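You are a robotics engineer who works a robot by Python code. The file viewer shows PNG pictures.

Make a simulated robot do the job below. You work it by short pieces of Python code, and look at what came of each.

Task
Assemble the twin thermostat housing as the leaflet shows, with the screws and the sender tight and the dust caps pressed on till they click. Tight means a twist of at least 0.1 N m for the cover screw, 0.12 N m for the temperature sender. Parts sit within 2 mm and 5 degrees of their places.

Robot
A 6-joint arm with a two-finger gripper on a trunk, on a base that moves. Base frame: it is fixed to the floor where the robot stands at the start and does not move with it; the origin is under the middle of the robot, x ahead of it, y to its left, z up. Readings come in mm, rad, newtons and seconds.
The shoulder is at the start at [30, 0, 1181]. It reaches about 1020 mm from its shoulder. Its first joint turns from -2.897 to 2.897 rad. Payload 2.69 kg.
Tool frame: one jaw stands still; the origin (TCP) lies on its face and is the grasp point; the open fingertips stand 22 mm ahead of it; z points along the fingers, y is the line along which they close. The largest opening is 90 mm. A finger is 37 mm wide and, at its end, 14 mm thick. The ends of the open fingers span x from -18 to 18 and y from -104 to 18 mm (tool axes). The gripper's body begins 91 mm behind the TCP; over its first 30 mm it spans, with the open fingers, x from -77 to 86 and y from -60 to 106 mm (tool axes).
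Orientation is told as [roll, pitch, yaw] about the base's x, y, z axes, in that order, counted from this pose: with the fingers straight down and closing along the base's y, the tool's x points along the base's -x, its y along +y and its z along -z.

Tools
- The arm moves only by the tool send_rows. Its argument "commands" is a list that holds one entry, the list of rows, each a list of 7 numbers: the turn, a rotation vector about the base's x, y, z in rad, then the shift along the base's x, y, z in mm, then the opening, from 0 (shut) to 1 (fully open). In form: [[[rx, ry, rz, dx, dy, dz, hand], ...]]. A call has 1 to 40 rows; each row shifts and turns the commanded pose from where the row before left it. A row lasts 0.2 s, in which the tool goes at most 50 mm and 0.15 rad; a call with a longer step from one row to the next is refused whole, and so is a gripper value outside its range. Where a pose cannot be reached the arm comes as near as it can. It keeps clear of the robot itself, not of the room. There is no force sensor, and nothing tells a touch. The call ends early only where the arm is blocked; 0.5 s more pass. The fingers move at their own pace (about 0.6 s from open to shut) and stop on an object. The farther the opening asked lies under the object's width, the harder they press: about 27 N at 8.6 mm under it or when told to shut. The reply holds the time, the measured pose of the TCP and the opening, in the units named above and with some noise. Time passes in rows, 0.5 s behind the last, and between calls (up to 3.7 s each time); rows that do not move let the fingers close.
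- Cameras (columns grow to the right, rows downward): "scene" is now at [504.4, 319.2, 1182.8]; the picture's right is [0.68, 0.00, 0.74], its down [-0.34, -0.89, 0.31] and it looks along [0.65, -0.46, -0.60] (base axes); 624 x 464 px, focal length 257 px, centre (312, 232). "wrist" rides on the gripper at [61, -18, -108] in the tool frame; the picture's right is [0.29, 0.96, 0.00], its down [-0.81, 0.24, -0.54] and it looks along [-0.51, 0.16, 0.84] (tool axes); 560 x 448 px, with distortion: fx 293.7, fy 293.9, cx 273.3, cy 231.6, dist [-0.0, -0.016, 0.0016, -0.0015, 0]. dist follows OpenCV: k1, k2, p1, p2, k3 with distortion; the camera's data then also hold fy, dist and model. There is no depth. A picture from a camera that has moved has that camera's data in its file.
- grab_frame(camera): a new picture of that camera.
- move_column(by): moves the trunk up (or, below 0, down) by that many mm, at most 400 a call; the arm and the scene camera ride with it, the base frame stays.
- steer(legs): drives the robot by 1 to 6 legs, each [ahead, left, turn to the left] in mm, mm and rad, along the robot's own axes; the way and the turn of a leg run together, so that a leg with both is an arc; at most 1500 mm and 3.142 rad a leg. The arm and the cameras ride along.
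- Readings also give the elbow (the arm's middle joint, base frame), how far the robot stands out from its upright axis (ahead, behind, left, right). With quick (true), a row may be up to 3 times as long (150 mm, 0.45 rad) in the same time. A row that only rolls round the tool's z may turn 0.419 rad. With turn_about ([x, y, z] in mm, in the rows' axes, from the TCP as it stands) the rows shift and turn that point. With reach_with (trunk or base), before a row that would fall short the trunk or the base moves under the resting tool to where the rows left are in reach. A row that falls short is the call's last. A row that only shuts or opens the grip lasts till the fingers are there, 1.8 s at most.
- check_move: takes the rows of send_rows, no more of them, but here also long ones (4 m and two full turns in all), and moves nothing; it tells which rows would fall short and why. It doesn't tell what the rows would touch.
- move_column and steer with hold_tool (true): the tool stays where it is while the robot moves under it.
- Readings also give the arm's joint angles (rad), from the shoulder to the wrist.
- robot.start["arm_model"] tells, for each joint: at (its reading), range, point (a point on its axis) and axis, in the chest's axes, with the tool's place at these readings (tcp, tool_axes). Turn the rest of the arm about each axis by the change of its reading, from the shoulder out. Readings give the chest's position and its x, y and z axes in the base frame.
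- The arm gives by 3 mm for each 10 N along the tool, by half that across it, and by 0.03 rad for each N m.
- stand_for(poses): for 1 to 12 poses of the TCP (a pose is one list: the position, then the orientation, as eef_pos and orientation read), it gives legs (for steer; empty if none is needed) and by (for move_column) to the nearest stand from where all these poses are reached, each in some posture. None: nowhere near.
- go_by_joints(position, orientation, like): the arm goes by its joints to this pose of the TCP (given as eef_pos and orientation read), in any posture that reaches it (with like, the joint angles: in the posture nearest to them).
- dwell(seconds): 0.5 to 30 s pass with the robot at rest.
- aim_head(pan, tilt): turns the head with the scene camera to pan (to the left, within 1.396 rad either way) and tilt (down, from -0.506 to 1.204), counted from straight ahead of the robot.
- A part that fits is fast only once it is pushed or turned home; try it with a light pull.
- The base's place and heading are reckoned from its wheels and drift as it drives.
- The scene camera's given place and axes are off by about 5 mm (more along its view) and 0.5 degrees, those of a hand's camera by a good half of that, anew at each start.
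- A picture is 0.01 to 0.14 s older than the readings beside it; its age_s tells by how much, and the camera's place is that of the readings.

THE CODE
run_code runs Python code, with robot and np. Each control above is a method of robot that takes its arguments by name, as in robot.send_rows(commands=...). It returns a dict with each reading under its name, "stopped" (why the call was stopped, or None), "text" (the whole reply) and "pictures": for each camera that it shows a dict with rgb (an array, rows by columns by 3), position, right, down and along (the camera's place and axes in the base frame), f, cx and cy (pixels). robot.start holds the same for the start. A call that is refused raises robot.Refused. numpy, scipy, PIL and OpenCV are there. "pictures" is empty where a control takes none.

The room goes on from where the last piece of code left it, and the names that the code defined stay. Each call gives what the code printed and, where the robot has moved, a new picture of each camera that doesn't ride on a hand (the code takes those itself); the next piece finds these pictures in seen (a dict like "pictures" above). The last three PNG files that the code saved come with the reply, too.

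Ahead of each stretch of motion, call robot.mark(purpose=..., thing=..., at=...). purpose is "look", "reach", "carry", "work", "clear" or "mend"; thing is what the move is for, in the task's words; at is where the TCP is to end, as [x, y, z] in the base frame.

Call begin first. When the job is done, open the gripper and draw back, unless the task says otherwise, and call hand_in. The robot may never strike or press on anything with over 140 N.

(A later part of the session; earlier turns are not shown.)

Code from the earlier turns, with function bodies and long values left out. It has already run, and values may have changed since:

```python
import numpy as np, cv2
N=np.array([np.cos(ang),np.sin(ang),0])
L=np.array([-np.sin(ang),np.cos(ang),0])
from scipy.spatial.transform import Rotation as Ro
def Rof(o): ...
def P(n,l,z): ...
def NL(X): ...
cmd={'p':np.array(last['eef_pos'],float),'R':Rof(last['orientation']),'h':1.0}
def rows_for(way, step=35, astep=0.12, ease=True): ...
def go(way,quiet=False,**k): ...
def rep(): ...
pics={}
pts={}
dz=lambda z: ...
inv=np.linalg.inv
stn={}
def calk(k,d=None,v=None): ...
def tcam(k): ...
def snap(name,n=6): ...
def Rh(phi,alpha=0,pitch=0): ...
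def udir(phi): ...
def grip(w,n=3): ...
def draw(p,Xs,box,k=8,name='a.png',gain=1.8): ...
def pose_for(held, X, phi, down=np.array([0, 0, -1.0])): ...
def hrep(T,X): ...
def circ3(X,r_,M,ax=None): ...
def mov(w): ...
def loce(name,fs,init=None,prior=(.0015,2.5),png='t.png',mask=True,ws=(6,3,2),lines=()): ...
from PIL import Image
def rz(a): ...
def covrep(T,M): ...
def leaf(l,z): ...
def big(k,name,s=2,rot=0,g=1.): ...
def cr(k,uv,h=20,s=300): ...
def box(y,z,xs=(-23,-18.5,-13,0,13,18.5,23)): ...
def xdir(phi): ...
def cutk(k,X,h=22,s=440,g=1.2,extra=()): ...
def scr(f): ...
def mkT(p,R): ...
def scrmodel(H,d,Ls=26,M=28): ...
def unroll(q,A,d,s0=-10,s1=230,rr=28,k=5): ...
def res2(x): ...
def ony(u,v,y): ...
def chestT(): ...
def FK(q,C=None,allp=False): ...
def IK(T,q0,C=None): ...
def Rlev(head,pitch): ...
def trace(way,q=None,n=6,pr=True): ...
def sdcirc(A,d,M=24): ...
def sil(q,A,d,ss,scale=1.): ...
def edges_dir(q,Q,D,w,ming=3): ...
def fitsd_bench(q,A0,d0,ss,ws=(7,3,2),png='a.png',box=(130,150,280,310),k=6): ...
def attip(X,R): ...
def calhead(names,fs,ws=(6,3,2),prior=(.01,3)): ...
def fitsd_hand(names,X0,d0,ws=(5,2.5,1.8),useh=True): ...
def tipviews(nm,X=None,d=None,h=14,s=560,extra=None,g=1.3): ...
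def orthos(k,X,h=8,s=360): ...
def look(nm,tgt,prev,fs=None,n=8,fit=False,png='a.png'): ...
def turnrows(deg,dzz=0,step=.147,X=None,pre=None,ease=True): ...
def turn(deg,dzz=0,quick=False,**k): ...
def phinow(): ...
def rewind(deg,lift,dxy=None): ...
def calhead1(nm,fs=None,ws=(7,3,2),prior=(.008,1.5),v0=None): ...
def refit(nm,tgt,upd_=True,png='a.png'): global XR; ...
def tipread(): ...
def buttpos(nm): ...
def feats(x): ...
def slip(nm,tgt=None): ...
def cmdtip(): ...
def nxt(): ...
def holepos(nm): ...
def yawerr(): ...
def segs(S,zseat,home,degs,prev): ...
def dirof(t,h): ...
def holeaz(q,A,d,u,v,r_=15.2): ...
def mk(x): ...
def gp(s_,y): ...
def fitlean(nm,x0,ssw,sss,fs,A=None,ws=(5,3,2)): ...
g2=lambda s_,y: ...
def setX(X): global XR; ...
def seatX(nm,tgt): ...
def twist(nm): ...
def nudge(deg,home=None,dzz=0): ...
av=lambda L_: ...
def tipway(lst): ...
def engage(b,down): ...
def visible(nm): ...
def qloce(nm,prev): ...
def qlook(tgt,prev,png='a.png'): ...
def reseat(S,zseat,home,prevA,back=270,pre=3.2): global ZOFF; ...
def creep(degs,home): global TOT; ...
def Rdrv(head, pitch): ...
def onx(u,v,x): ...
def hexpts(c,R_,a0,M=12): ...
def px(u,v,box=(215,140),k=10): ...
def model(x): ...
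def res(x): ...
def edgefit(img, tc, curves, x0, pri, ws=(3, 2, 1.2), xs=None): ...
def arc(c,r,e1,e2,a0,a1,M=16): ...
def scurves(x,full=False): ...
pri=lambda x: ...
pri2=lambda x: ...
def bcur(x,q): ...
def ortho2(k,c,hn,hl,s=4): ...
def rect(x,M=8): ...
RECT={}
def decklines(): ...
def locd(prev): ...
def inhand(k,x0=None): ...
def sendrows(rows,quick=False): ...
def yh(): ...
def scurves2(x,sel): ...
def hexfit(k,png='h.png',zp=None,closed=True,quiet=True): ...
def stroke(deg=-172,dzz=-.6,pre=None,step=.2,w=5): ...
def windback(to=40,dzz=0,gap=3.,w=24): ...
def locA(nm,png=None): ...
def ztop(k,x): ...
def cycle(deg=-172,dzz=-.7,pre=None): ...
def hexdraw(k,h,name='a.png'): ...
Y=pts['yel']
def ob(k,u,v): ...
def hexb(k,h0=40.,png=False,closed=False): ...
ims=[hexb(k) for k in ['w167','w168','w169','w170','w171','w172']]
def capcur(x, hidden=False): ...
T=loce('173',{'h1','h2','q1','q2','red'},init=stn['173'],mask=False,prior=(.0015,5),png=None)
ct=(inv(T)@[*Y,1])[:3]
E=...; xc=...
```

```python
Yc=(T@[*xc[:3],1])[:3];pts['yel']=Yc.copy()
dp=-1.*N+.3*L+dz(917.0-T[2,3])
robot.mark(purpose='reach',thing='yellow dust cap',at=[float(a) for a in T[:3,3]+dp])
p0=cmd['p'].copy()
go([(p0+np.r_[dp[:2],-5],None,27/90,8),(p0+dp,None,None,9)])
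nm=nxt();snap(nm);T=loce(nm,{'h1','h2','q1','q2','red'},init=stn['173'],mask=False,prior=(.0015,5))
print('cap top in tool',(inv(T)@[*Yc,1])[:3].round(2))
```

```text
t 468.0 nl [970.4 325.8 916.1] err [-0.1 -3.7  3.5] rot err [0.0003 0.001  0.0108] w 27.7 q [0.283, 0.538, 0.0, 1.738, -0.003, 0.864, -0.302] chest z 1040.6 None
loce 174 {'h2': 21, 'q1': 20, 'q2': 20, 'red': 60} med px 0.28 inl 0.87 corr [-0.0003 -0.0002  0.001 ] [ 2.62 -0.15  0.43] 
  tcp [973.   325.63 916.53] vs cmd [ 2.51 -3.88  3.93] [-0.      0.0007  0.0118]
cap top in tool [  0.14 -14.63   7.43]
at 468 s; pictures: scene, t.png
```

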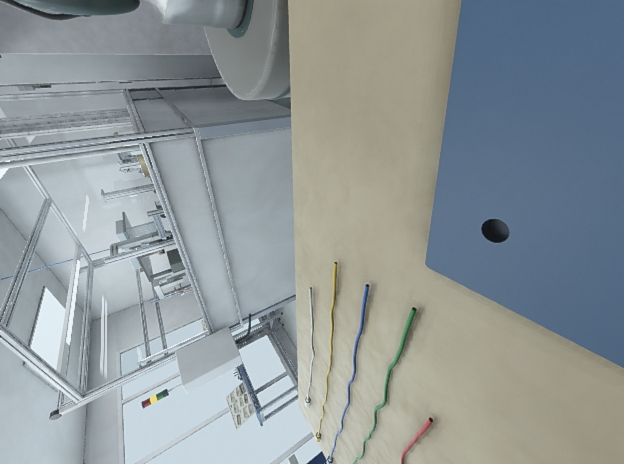

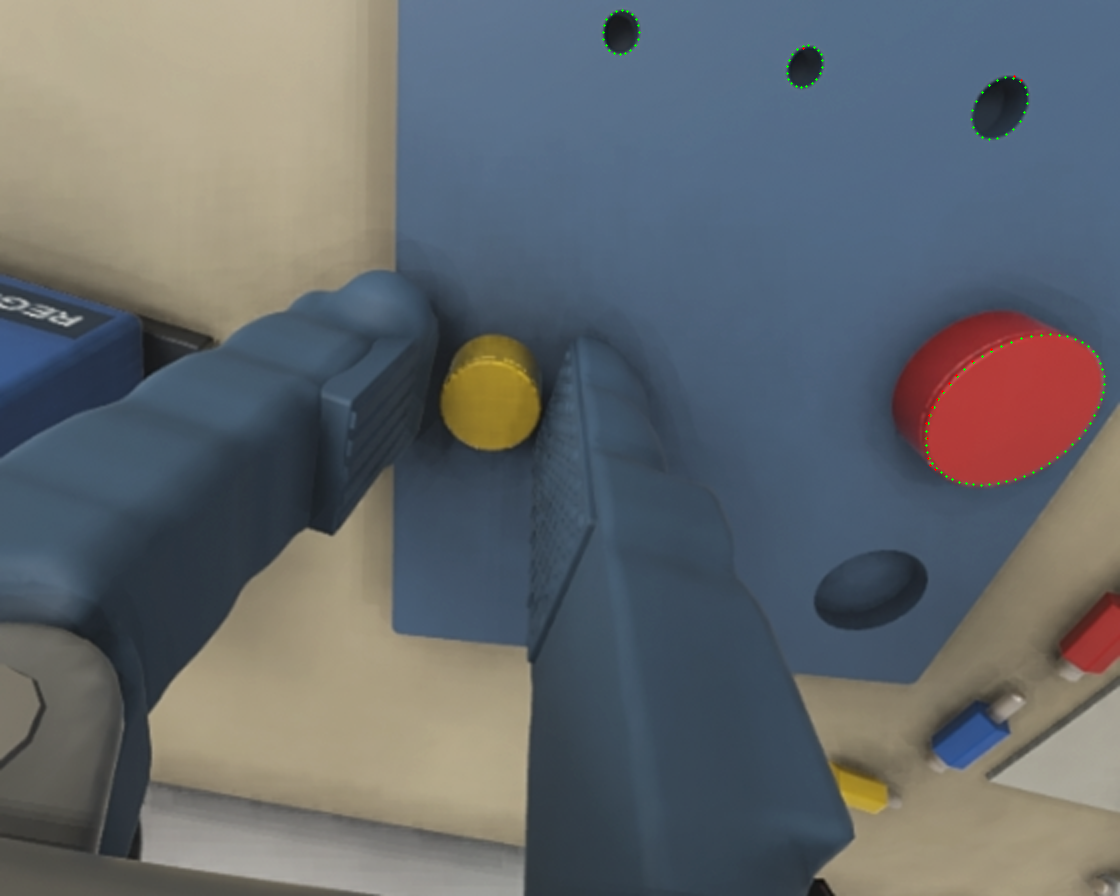

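```python
s=-1.6*L;cmd['p']=cmd['p']+s
sendrows([[0,0,0,*map(float,s),cmd['h']]]+[[0,0,0,0,0,0,10/90]]*2);cmd['h']=10/90;rep()
nm=nxt();snap(nm);T=loce(nm,{'h1','h2','q1','q2','red'},init=stn['174'],mask=False,prior=(.0015,5),png=None)
def capfit(k,x0,zs=.3,ts=.03,png='a.png',a1=(100,235),a2=(-50,55),box=(215,150,290,240),ch=(1,0,-1)):
    def cur(x):
        c,d,e1,e2=model(x);return [(arc(c+.6*d,x[5],e1,e2,*a1,30),ch),(arc(c+x[6]*d,x[5],e1,e2,*a2,24),ch)]
    x0=np.array(x0,float)
    x,E=edgefit(pics[k],tcam(k),cur,x0,lambda x:np.r_[(x[2]-x0[2])/zs,(x[3:5]-x0[3:5])/ts,(x[5]-x0[5])/.03,(x[6]-x0[6])/.2],ws=(5,3,2,1.2),xs=[1,1,1,.02,.02,.3,1])
    if png: draw(tcam(k),[np.vstack([q for q,_ in cur(x)]),E],box,9,png,1.6)
    return x
x174,E=edgefit(pics['w174'],tcam('w174'),capcur,[.14,-14.6,7.43,0,0,11,16],lambda x:np.r_[(x[2]-7.43)/.3,x[3:5]/.003,(x[5]-11)/.5,(x[6]-16)/2],xs=[1,1,1,.02,.02,.3,1])
xy=capfit('w'+nm,[.1,-12,T[2,3]-909.1,0,0,x174[5],x174[6]])
```

```text
t 468.8 nl [971.2 324.6 916.1] err [ 0.7 -3.3  3.5] rot err [0.0006 0.0051 0.0108] w 20.5 q [0.286, 0.539, 0.0, 1.735, -0.003, 0.866, -0.305] chest z 1040.7 None
loce 175 {'h2': 21, 'q1': 20, 'q2': 20, 'red': 60} med px 0.27 inl 0.81 corr [-0.0003 -0.0007  0.0016] [ 1.84 -0.7   0.24] 
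  tcp [973.04 323.87 916.34] vs cmd [ 2.55 -4.03  3.74] [0.0003 0.0044 0.0124]
fit [  0.022 -14.685   7.433  -0.     -0.     10.88   16.296] sd [0.235 0.083 0.299 0.003 0.003 0.113 0.822] med 0.05
fit [ -0.123 -11.818   7.216   0.003  -0.012  10.882  16.314] sd [0.291 0.184 0.285 0.021 0.019 0.029 0.19 ] med 0.06
at 469 s; pictures: scene, a.png
```

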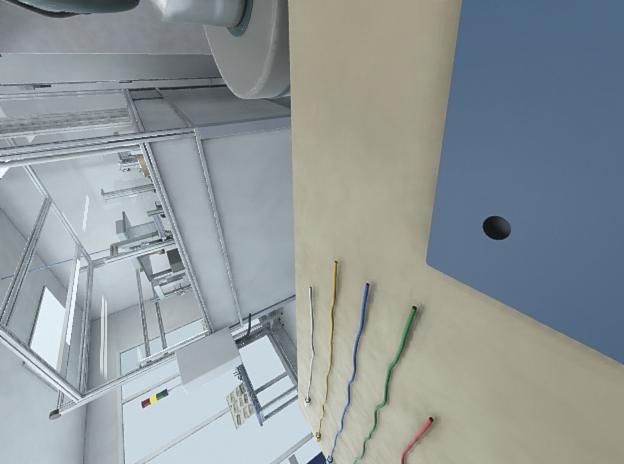

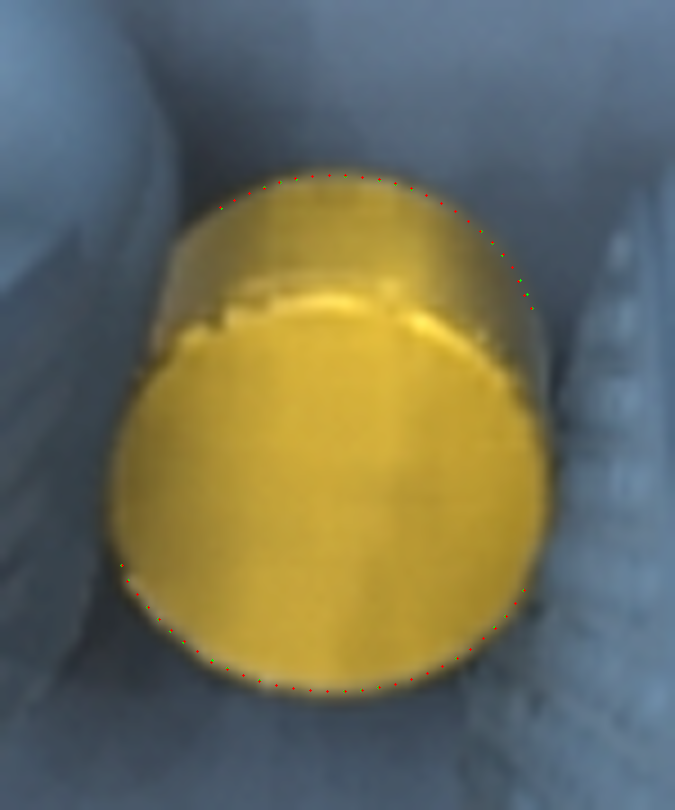

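```python
robot.mark(purpose='look',thing='yellow dust cap',at=[float(a) for a in T[:3,3]])
go([(cmd['p']+dz(-7.5),None,None,4)])
nm=nxt();snap(nm);T=loce(nm,{'h1','h2','q1','q2','red'},init=stn['175'],mask=False,prior=(.0015,5),png=None)
xy2=capfit('w'+nm,[*xy[:2],T[2,3]-909.1,*xy[3:]])
d_=np.abs(pics['w175']['rgb'].astype(float)-pics['w176']['rgb']).mean(2)
Image.fromarray(np.clip(d_*8,0,255).astype(np.uint8)).resize((1120,896)).save('b.png')
```

```text
t 469.5 nl [971.2 324.7 915.9] err [ 0.7 -3.2 10.8] rot err [-0.0041  0.0003  0.0108] w 20.5 q [0.286, 0.543, 0.0, 1.735, -0.005, 0.86, -0.304] chest z 1042.1 None
loce 176 {'h2': 21, 'q1': 20, 'q2': 20, 'red': 56} med px 0.27 inl 0.84 corr [-0.0004 -0.0004  0.0011] [ 1.78 -0.72  0.51] 
  tcp [972.95 323.95 916.41] vs cmd [ 2.45 -3.95 11.3 ] [-0.0045 -0.0001  0.0119]
fit [ -0.207 -11.802   7.28    0.007  -0.018  10.884  16.336] sd [0.291 0.183 0.285 0.021 0.019 0.029 0.19 ] med 0.05
at 469 s; pictures: scene, a.png, b.png
```

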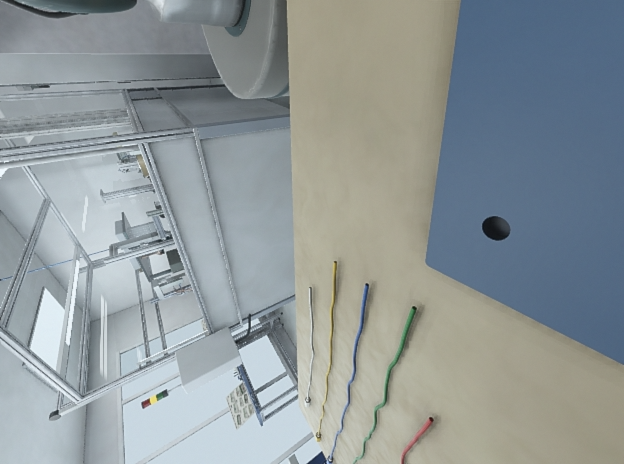

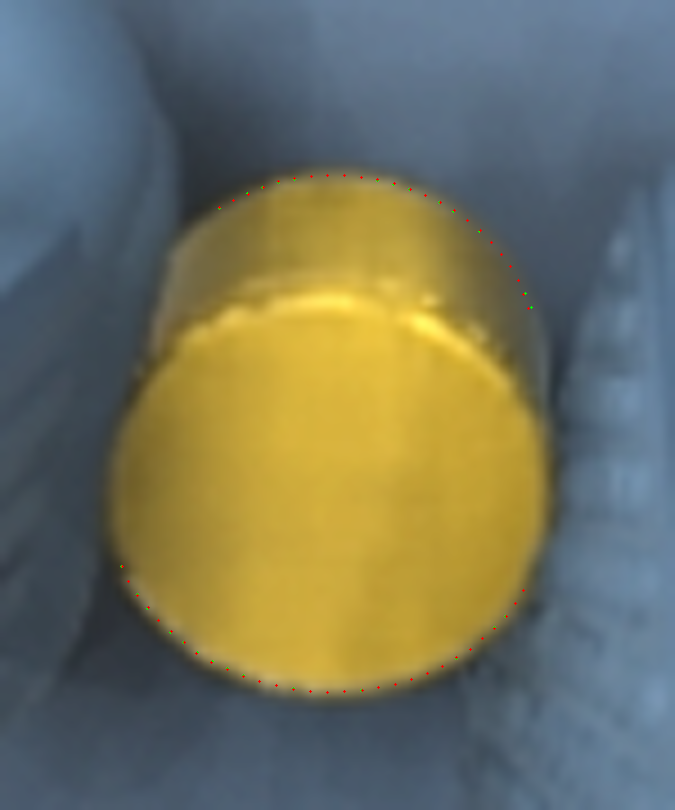

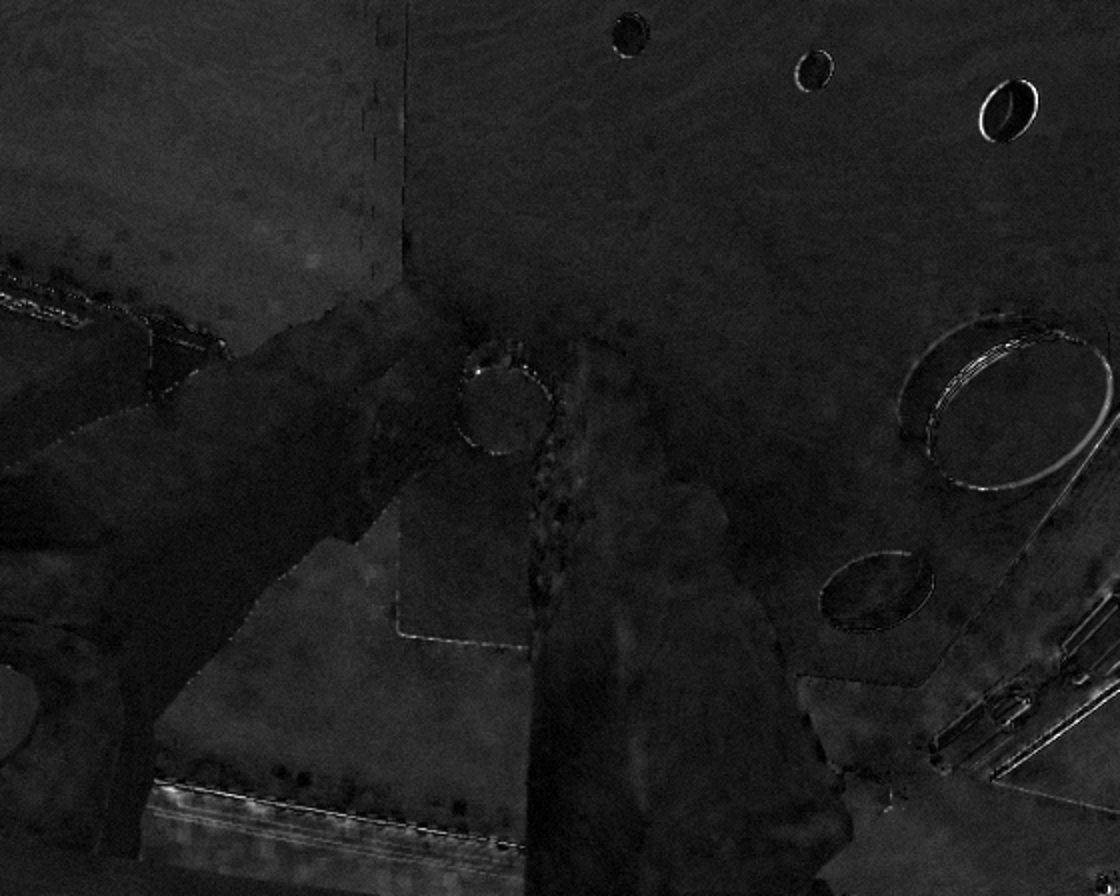

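```python
c,d,e1,e2=model(xy);held={'X':c+16.3*d,'d':d};print(held)
pg,Rg=pose_for(held,pts['stub']+dz(8),0)
off=P(-.5,-2.8,4)-P(0,0,0);g=NL(pg-off)
Rc=Ro.from_rotvec([0,0,-.011]).as_matrix()@Rg
way=[(cmd['p']+dz(32),None,None,14),(P(900,380,975),None,None,40),(P(765,540,990),Rc,None,45),(P(g[0],g[1]-10,g[2]+10),None,None,30),(pg-off,None,None,10)]
rows,_,_,_=rows_for(way);print(len(rows),robot.check_move(commands=[rows])['text'][:300])
robot.mark(purpose='carry',thing='yellow dust cap',at=[float(a) for a in pg])
go(way)
nm=nxt();snap(nm)
def dl():
    return [(n_,*rect(RECT[n_]),0) for n_ in RECT]
T=loce(nm,{'bFL','bFR','bBR','cdR'},init=stn['148'],prior=(.002,3),lines=dl())
xy3=capfit('w'+nm,xy);hrep(T,pts['stub'])
```

```text
{'X': array([ -0.0731891 , -12.01011669,  23.51492449]), 'd': array([ 0.00305011, -0.01180796,  0.99992563])}
17 every row is in reach
t 473.8 nl [744.  618.7 975.7] err [-0.6 -3.   3.2] rot err [0.0008 0.005  0.0118] w 20.5 q [-0.41, -0.014, 0.0, 2.356, 0.014, 0.796, 0.391] chest z 1040.9 None
loce 177 {'bFL': 20, 'bFR': 20} med px 0.12 inl 1.00 corr [-0.0002  0.0001  0.0001] [ 0.15  0.62 -0.27] 
  tcp [744.18 619.29 975.43] vs cmd [-0.49 -2.34  2.93] [0.0007 0.0051 0.0119]
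fit [ -0.191 -11.776   7.17    0.014  -0.013  10.886  16.345] sd [0.296 0.192 0.285 0.022 0.019 0.029 0.19 ] med 0.11
held point - target [-0.1   0.44  6.95] axis [-0.005 -0.001 -1.   ]
at 474 s; pictures: scene, t.png, a.png
```

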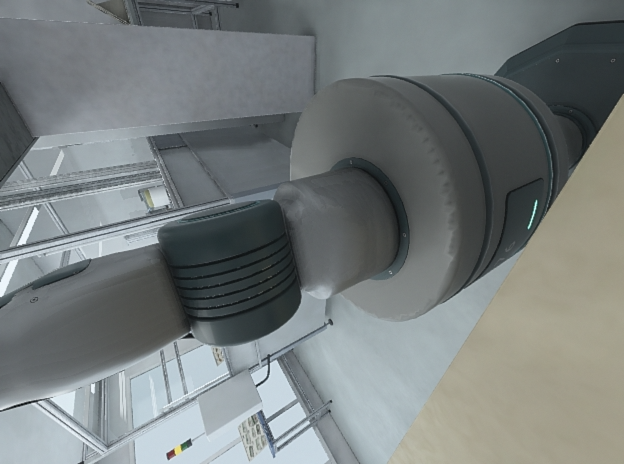

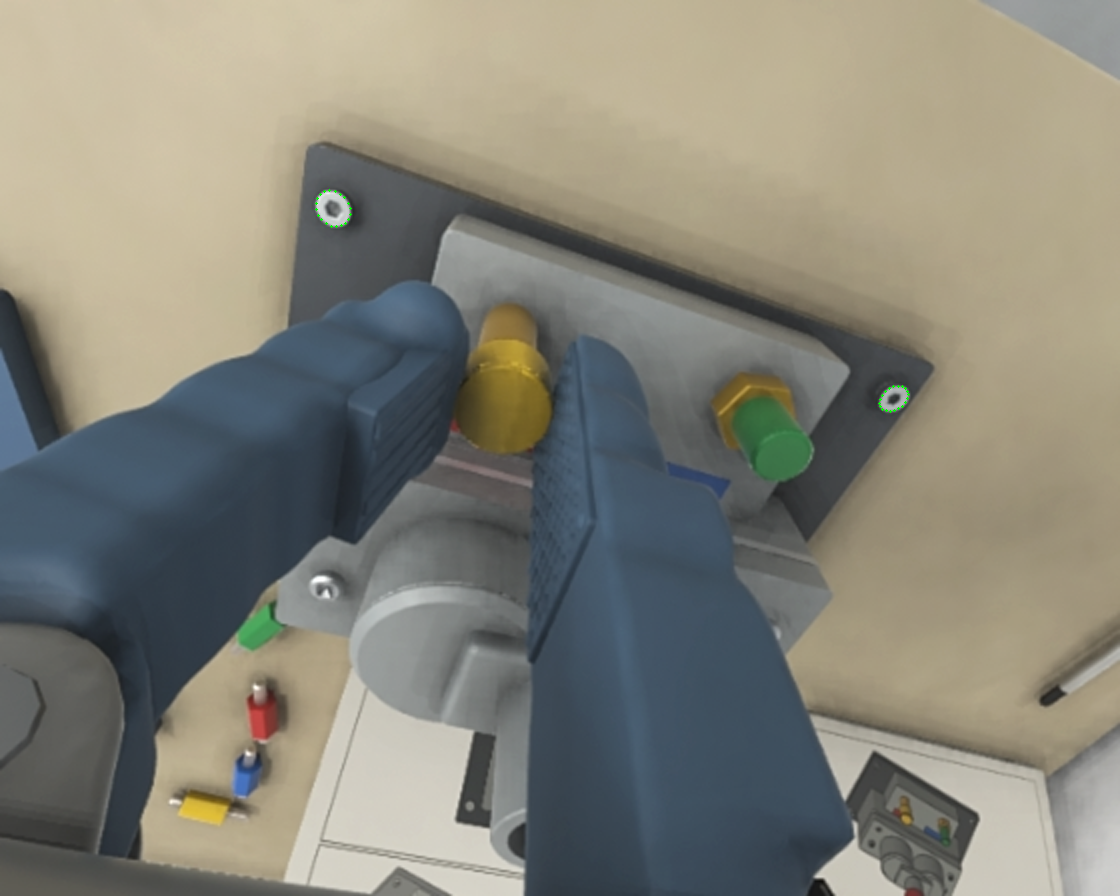

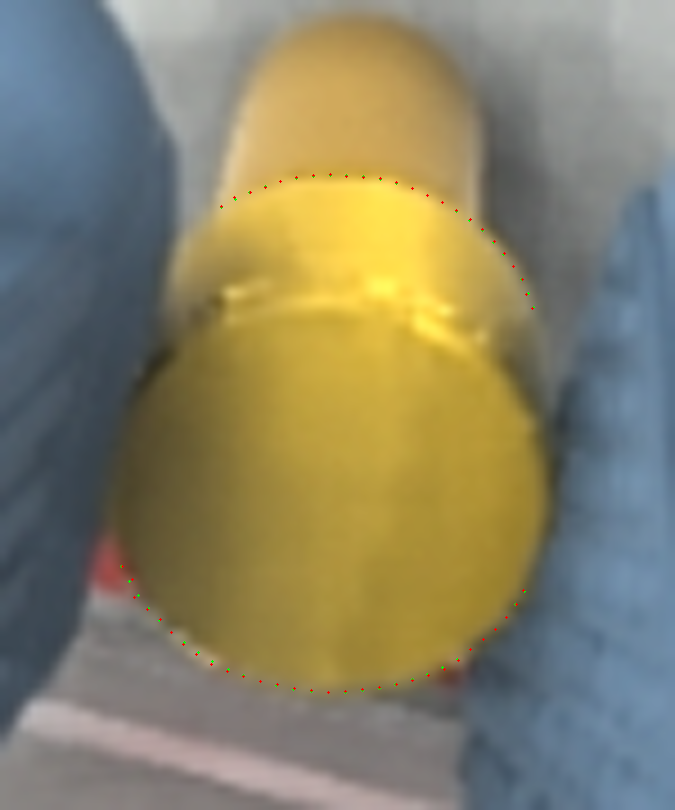

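```python
draw(calk('w'+nm),[circ3(pts['stub']+dz(-30),8,40)[0]],(225,140,285,200),10,'b.png',1.3)
def locF(prev,png=None):
    nm=nxt();snap(nm);return nm,loce(nm,{'bFL','bFR'},init=stn[prev],prior=(.002,3),ws=(5,2),png=png)
p0=cmd['p'].copy()
robot.mark(purpose='carry',thing='yellow dust cap',at=[float(a) for a in T[:3,3]+dz(-13)])
go([(p0-.4*L+dz(-5),None,None,5),(p0-.4*L+dz(-13),None,None,3)])
nm,T=locF('177','t.png');hrep(T,pts['stub']);x=capfit('w'+nm,xy,png=None)
```

```text
t 475.2 nl [744.6 616.4 963.7] err [-0.1 -4.8  4.2] rot err [-0.0045 -0.0016  0.0128] w 20.5 q [-0.408, 0.007, 0.0, 2.377, 0.009, 0.747, 0.391] chest z 1040.9 None
loce 178 {'bFL': 20, 'bFR': 20} med px 0.11 inl 1.00 corr [ 0.0004 -0.0001 -0.0013] [ 0.1   1.95 -0.71] 
  tcp [744.66 618.37 962.99] vs cmd [-0.01 -2.86  3.49] [-0.0042 -0.0017  0.0115]
held point - target [ 0.56 -0.54 -5.47] axis [ 0.003 -0.003 -1.   ]
fit [  0.003 -11.77    7.237   0.001  -0.011  10.881  16.29 ] sd [0.3   0.192 0.286 0.022 0.019 0.029 0.192] med 0.09
at 475 s; pictures: scene, b.png, t.png
```

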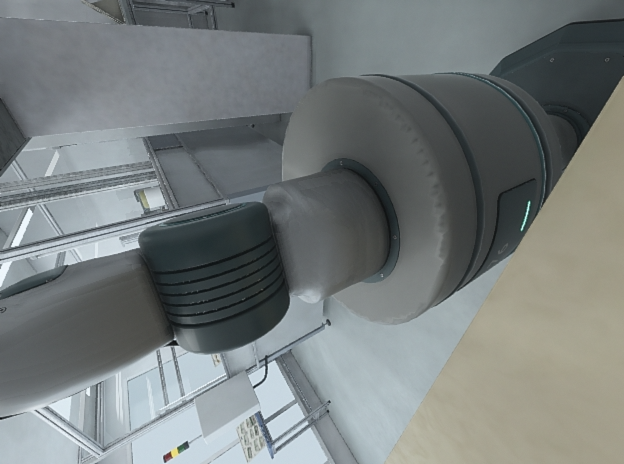

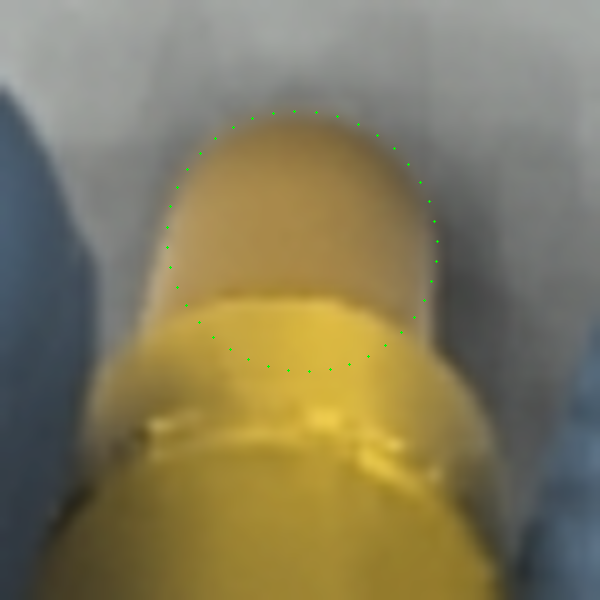

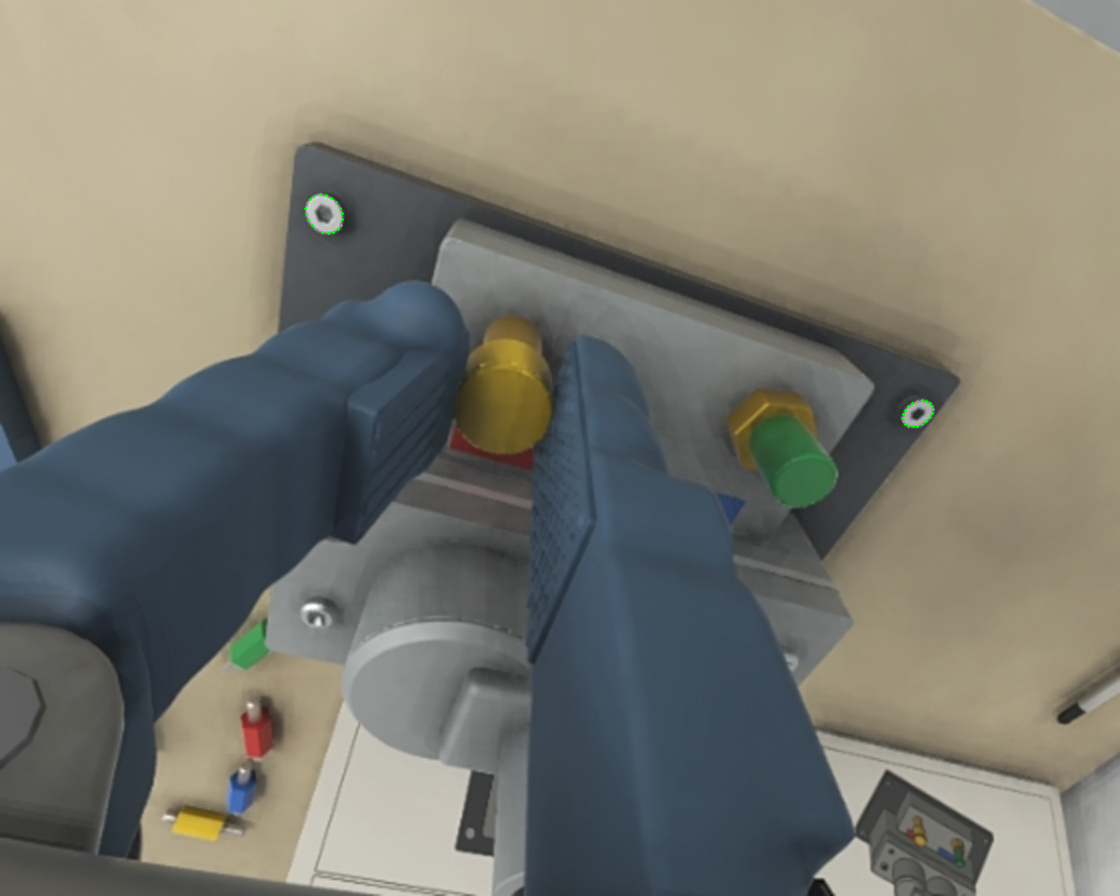

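```python
robot.mark(purpose='work',thing='yellow dust cap',at=[float(a) for a in T[:3,3]+dz(-8.5)])
p0=cmd['p'].copy()
go([(p0-.4*N+.4*L+dz(-14),None,None,3.5)])
nm,T=locF('178','t.png');hrep(T,pts['stub']);x=capfit('w'+nm,xy,png=None);print('cap top z',(T@[*x[:3],1])[2])
```

```text
t 476.8 nl [744.8 617.7 953.3] err [ 0.5 -4.   7.8] rot err [-0.0064 -0.0009  0.0128] w 20.5 q [-0.412, 0.031, 0.0, 2.382, 0.007, 0.719, 0.396] chest z 1041.1 None
loce 179 {'bFL': 20, 'bFR': 20} med px 0.09 inl 1.00 corr [ 0.0003 -0.     -0.0014] [-0.02  1.24  0.01] 
  tcp [744.77 618.9  953.31] vs cmd [ 0.5  -2.73  7.81] [-0.0061 -0.001   0.0113]
held point - target [  0.67  -0.06 -15.13] axis [ 0.003 -0.005 -1.   ]
fit [  0.15  -11.653   7.258  -0.005  -0.017  10.879  16.278] sd [0.301 0.19  0.286 0.022 0.019 0.029 0.192] med 0.1
cap top z 945.9734938999079
at 477 s; pictures: scene, t.png
```

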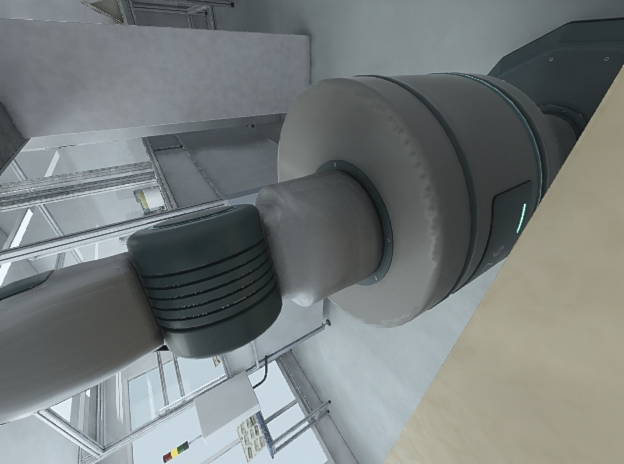

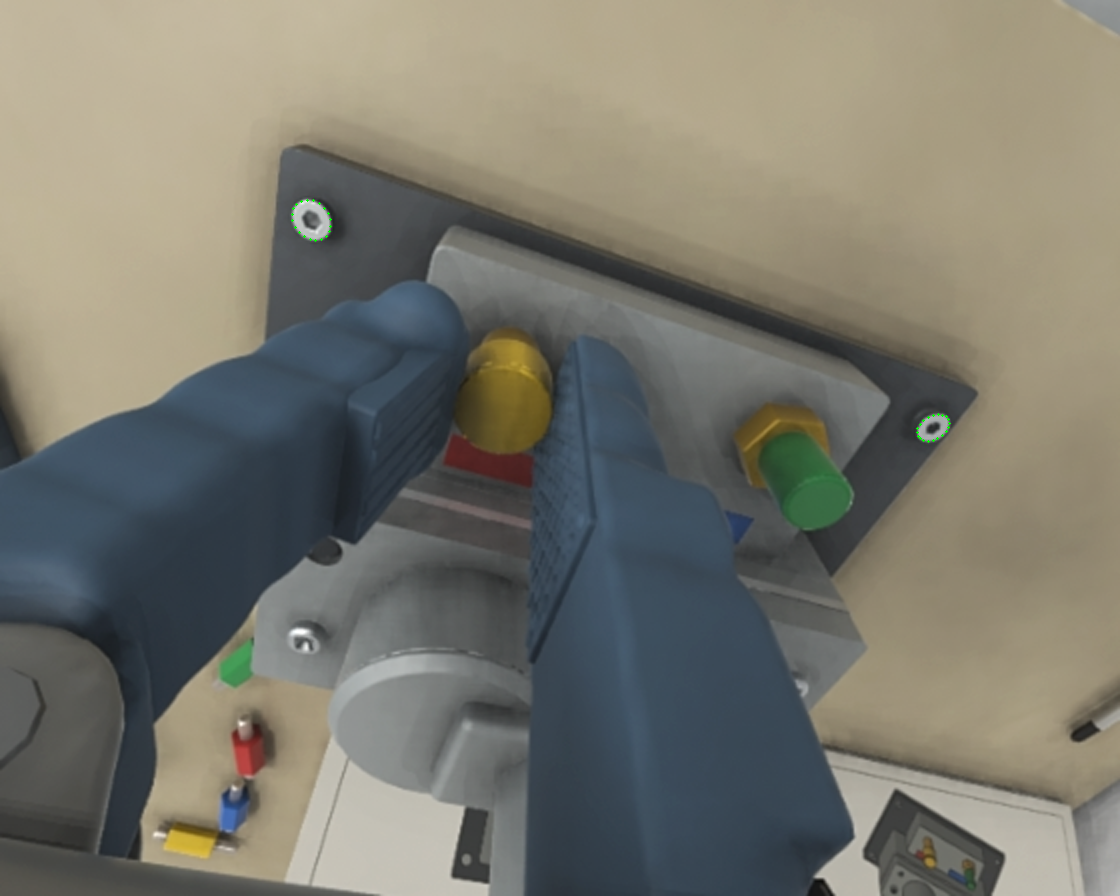

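```python
go([(cmd['p']+dz(-3.7),None,None,2)])
nm,T=locF('179');hrep(T,pts['stub']);x=capfit('w'+nm,xy,png=None);print('cap top z',(T@[*x[:3],1])[2])
```

```text
t 477.3 nl [744.8 617.7 953.3] err [ 0.5 -4.  11.5] rot err [-0.0093 -0.0031  0.0118] w 20.5 q [-0.414, 0.031, 0.0, 2.384, 0.002, 0.716, 0.401] chest z 1041.1 None
loce 180 {'bFL': 20, 'bFR': 20} med px 0.09 inl 1.00 corr [-0.      0.0001 -0.0003] [-0.03  1.33  0.01] 
  tcp [744.76 618.99 953.31] vs cmd [ 0.49 -2.64 11.51] [-0.0093 -0.0031  0.0115]
held point - target [  0.73  -0.02 -15.1 ] axis [ 0.006 -0.008 -1.   ]
fit [  0.122 -11.678   7.23    0.002  -0.015  10.881  16.299] sd [0.302 0.189 0.286 0.022 0.019 0.029 0.192] med 0.11
cap top z 946.0315079299141
at 477 s; pictures: scene
```

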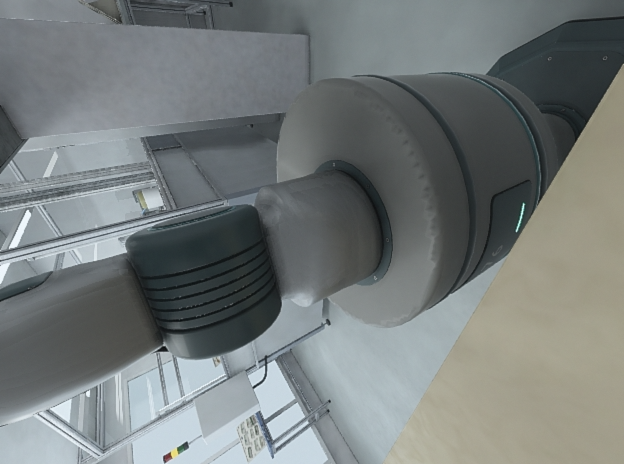

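```python
go([(cmd['p']+dz(10.7),None,None,5)])
nm,T=locF('180');hrep(T,pts['stub']);x=capfit('w'+nm,xy,png=None);print('cap top z',(T@[*x[:3],1])[2])
```

```text
t 478.5 nl [744.8 617.6 953.3] err [ 0.5 -4.1  0.8] rot err [-0.0027 -0.0022  0.0108] w 20.6 q [-0.41, 0.026, 0.0, 2.388, 0.009, 0.717, 0.393] chest z 1040.0 None
loce 181 {'bFL': 20, 'bFR': 20} med px 0.09 inl 1.00 corr [-0.0005  0.0003  0.0013] [ 0.12  1.17 -0.16] 
  tcp [744.93 618.73 953.14] vs cmd [ 0.67 -2.9   0.64] [-0.0031 -0.002   0.0121]
held point - target [  0.85  -0.15 -15.33] axis [ 0.003 -0.002 -1.   ]
fit [  0.122 -11.697   7.245  -0.002  -0.014  10.88   16.285] sd [0.301 0.191 0.286 0.022 0.019 0.029 0.192] med 0.13
cap top z 945.7867012321014
at 479 s; pictures: scene
```

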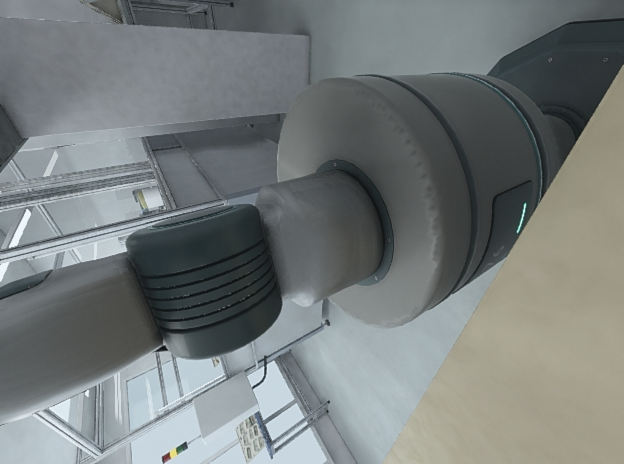

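```python
robot.mark(purpose='clear',thing='yellow dust cap',at=[float(a) for a in T[:3,3]+dz(28)])
grip(30,1)
nm=nxt();snap(nm)
p0=cmd['p'].copy();Rd=pts['red'].copy()
offT=P(2.3,-4.2,3.8)-P(0,0,0)
hov=Rd-22*udir(25);hov[2]=941
way=[(p0+2*L+dz(3),None,None,5),(p0+L+dz(27),None,None,20)]
way2=[(P(775,525,988),Rh(10),47/90,40),(hov-offT+dz(20)-15*N+8*L,Rh(25),None,40),(hov-offT,Rh(25),None,14)]
rows,_,_,_=rows_for(way+way2,astep=.14);print(len(rows),robot.check_move(commands=[rows])['text'][:300])
go(way,quiet=True)
robot.mark(purpose='reach',thing='red dust cap',at=[float(a) for a in hov])
go(way2,astep=.14)
nm=nxt();snap(nm);T=loce(nm,{'h1','h2','q1','q2','red'},init=stn['173'],mask=False,prior=(.0015,5))
print('cap top in tool',(inv(T)@[*Rd,1])[:3].round(2));big('w182','a.png',2)
```

```text
t 479.1 nl [744.1 618.8 956.1] err [-0.2 -2.8  3.6] rot err [-0.0049 -0.0025  0.0138] w 30.0 q [-0.412, 0.021, 0.0, 2.384, 0.009, 0.724, 0.394] chest z 1040.2 None
12 every row is in reach
t 483.3 nl [929.6 442.3 939.7] err [ 1.9 -4.7  2.5] rot err [-0.0002  0.002   0.0115] w 47.0 q [0.079, 0.379, 0.0, 1.934, -0.002, 0.826, -0.536] chest z 1040.5 None
loce 183 {'h1': 21, 'h2': 21, 'red': 60} med px 0.27 inl 0.74 corr [-0.0002  0.0001  0.0009] [ 1.05  1.39 -0.63] 
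  tcp [930.65 443.65 939.07] vs cmd [ 2.92 -3.33  1.87] [-0.0004  0.002   0.0123]
cap top in tool [  1.15 -22.51  30.01]
at 483 s; pictures: scene, t.png, a.png
```

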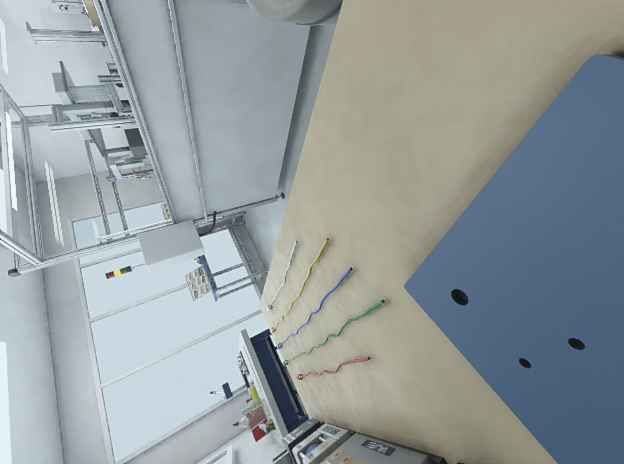

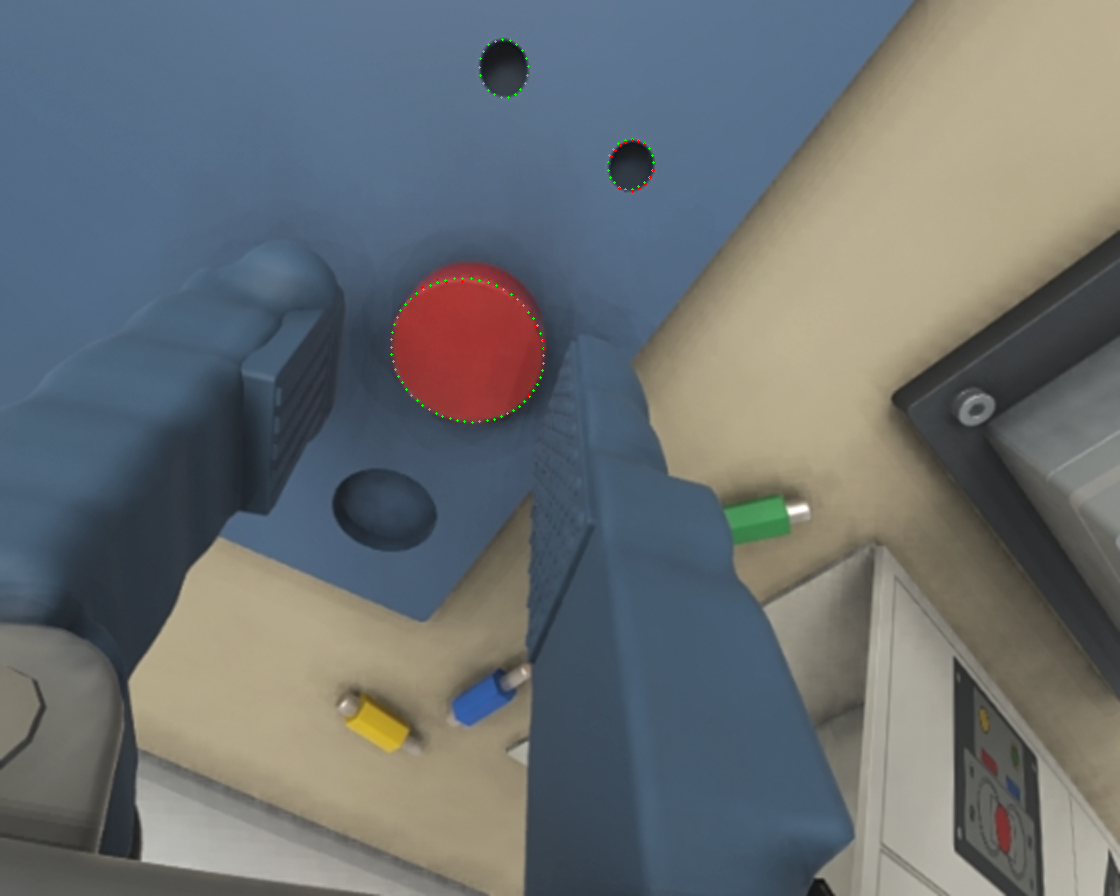

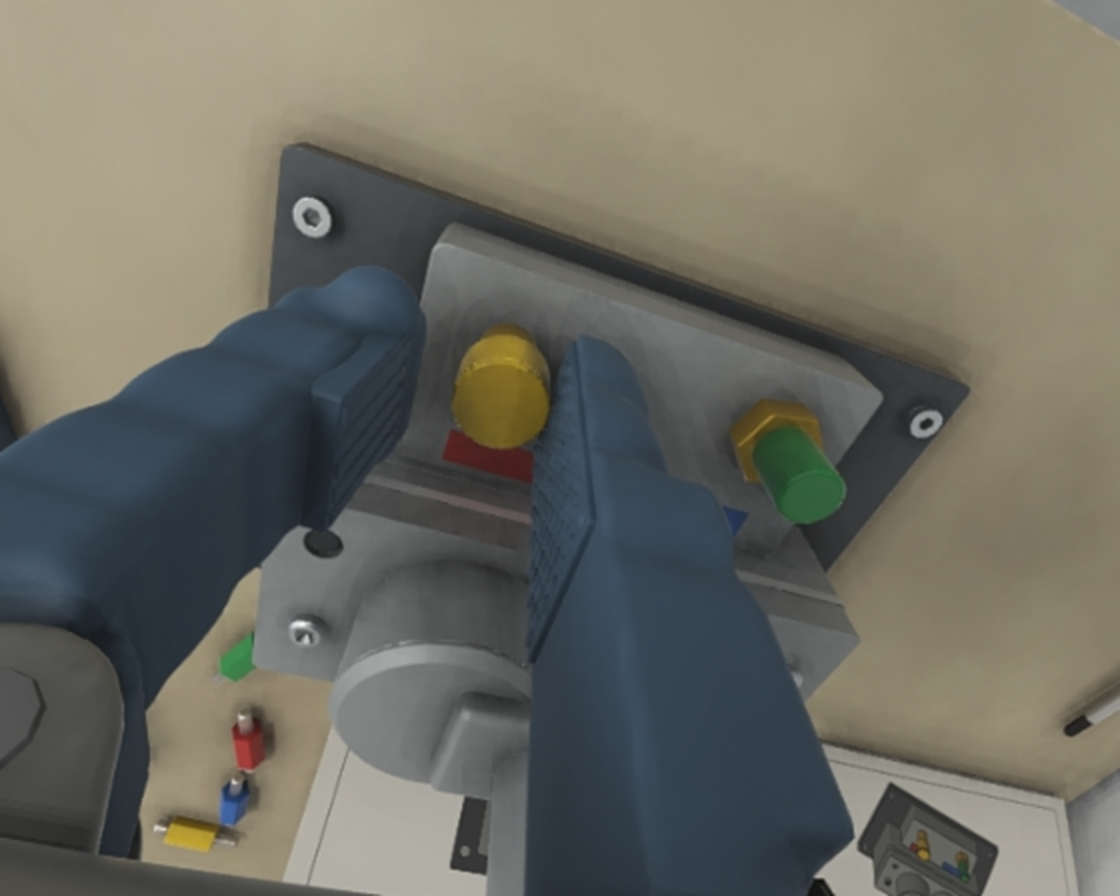

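```python
print([a.round(1) for a in mov(45)],[a.round(1) for a in mov(36.5)])
dp=dz(916.5-T[2,3])+.4*udir(25)+.5*xdir(25)*-1
print(NL(xdir(25)),NL(T[:3,0]))
dp=dz(916.5-T[2,3])+.4*udir(25)+.6*T[:3,0]
robot.mark(purpose='reach',thing='red dust cap',at=[float(a) for a in T[:3,3]+dp])
p0=cmd['p'].copy()
go([(p0+np.r_[dp[:2],-5],None,44/90,8),(p0+dp,None,None,9)])
nm=nxt();snap(nm);T=loce(nm,{'h1','h2','red'},init=stn['183'],mask=False,prior=(.0015,5))
print('cap top in tool',(inv(T)@[*Rd,1])[:3].round(2))
```

```text
[array([-48.1,  14.9]), array([-47.5, -27.2]), array([-57. ,   6.3])] [array([-39.5,  14.5]), array([-42.5, -27.5]), array([-49.1,   6.7])]
[-0.90630779 -0.42261826  0.        ] [-0.90102842 -0.43375508  0.00207956]
t 484.4 nl [927.8 442.5 917.6] err [ 0.5 -3.8  3. ] rot err [-0.0005  0.004   0.0125] w 44.1 q [0.079, 0.412, 0.0, 1.957, -0.002, 0.773, -0.536] chest z 1040.5 None
loce 184 {'h1': 21, 'h2': 21, 'red': 60} med px 0.28 inl 0.75 corr [-0.0001 -0.0002  0.0004] [ 1.42  1.05 -0.8 ] 
  tcp [929.24 443.57 916.8 ] vs cmd [ 1.89 -2.79  2.17] [-0.0006  0.0038  0.0129]
cap top in tool [ -0.11 -23.05   7.75]
at 484 s; pictures: scene, t.png
```

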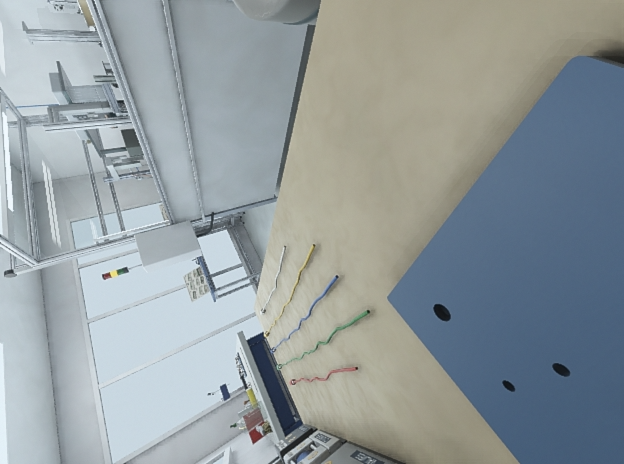

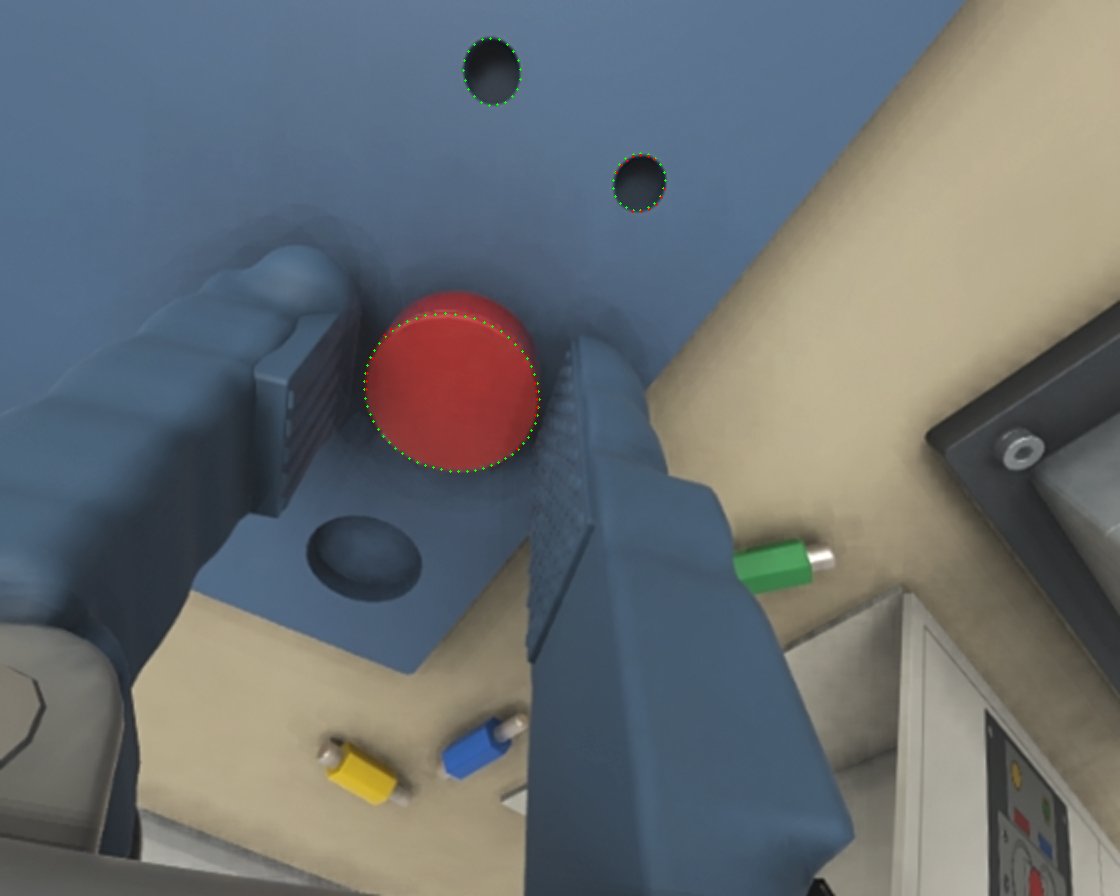

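```python
s=2.*udir(25)+dz(-.4);cmd['p']=cmd['p']+s
sendrows([[0,0,0,*map(float,s),cmd['h']]]+[[0,0,0,0,0,0,25/90]]*2);cmd['h']=25/90;rep()
nm=nxt();snap(nm);T=loce(nm,{'h1','h2'},init=stn['184'],mask=False,prior=(.001,1),png=None)
RCH=(1,-.5,-.5)
def rcur(x):
    c,d,e1,e2=model(x);return [(arc(c+.6*d,x[5],e1,e2,95,270,40),RCH),(arc(c+x[6]*d,x[5],e1,e2,-50,60,30),RCH)]
x184,E=edgefit(pics['w184'],tcam('w184'),rcur,[-.1,-23,7.75,0,0,19,16.3],lambda x:np.r_[(x[2]-7.75)/.3,(x[3]+.003)/.003,x[4]/.003,(x[5]-19)/.5,(x[6]-16.3)/2],xs=[1,1,1,.02,.02,.3,1])
xr=capfit('w'+nm,[0,-20,T[2,3]-909.1,0,0,x184[5],x184[6]],a1=(110,240),a2=(-45,60),box=(175,135,285,250),ch=RCH)
```

```text
t 485.5 nl [928.9 441.1 916.2] err [ 0.7 -3.4  2. ] rot err [-0.0005  0.004   0.0125] w 36.7 q [0.082, 0.414, 0.0, 1.953, -0.002, 0.775, -0.539] chest z 1040.5 None
loce 185 {'h1': 21, 'h2': 21} med px 0.21 inl 0.95 corr [ 0.     -0.0001  0.0002] [ 1.14  0.81 -0.62] 
  tcp [930.07 441.91 915.58] vs cmd [ 1.87 -2.64  1.34] [-0.0005  0.0039  0.0127]
fit [ -0.46  -23.066   7.759  -0.003  -0.     18.834  16.584] sd [0.227 0.078 0.299 0.003 0.003 0.113 0.897] med 0.05
fit [  0.455 -19.9     6.723  -0.001  -0.001  18.821  16.515] sd [0.341 0.305 0.236 0.026 0.026 0.028 0.191] med 0.09
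at 486 s; pictures: scene, a.png
```

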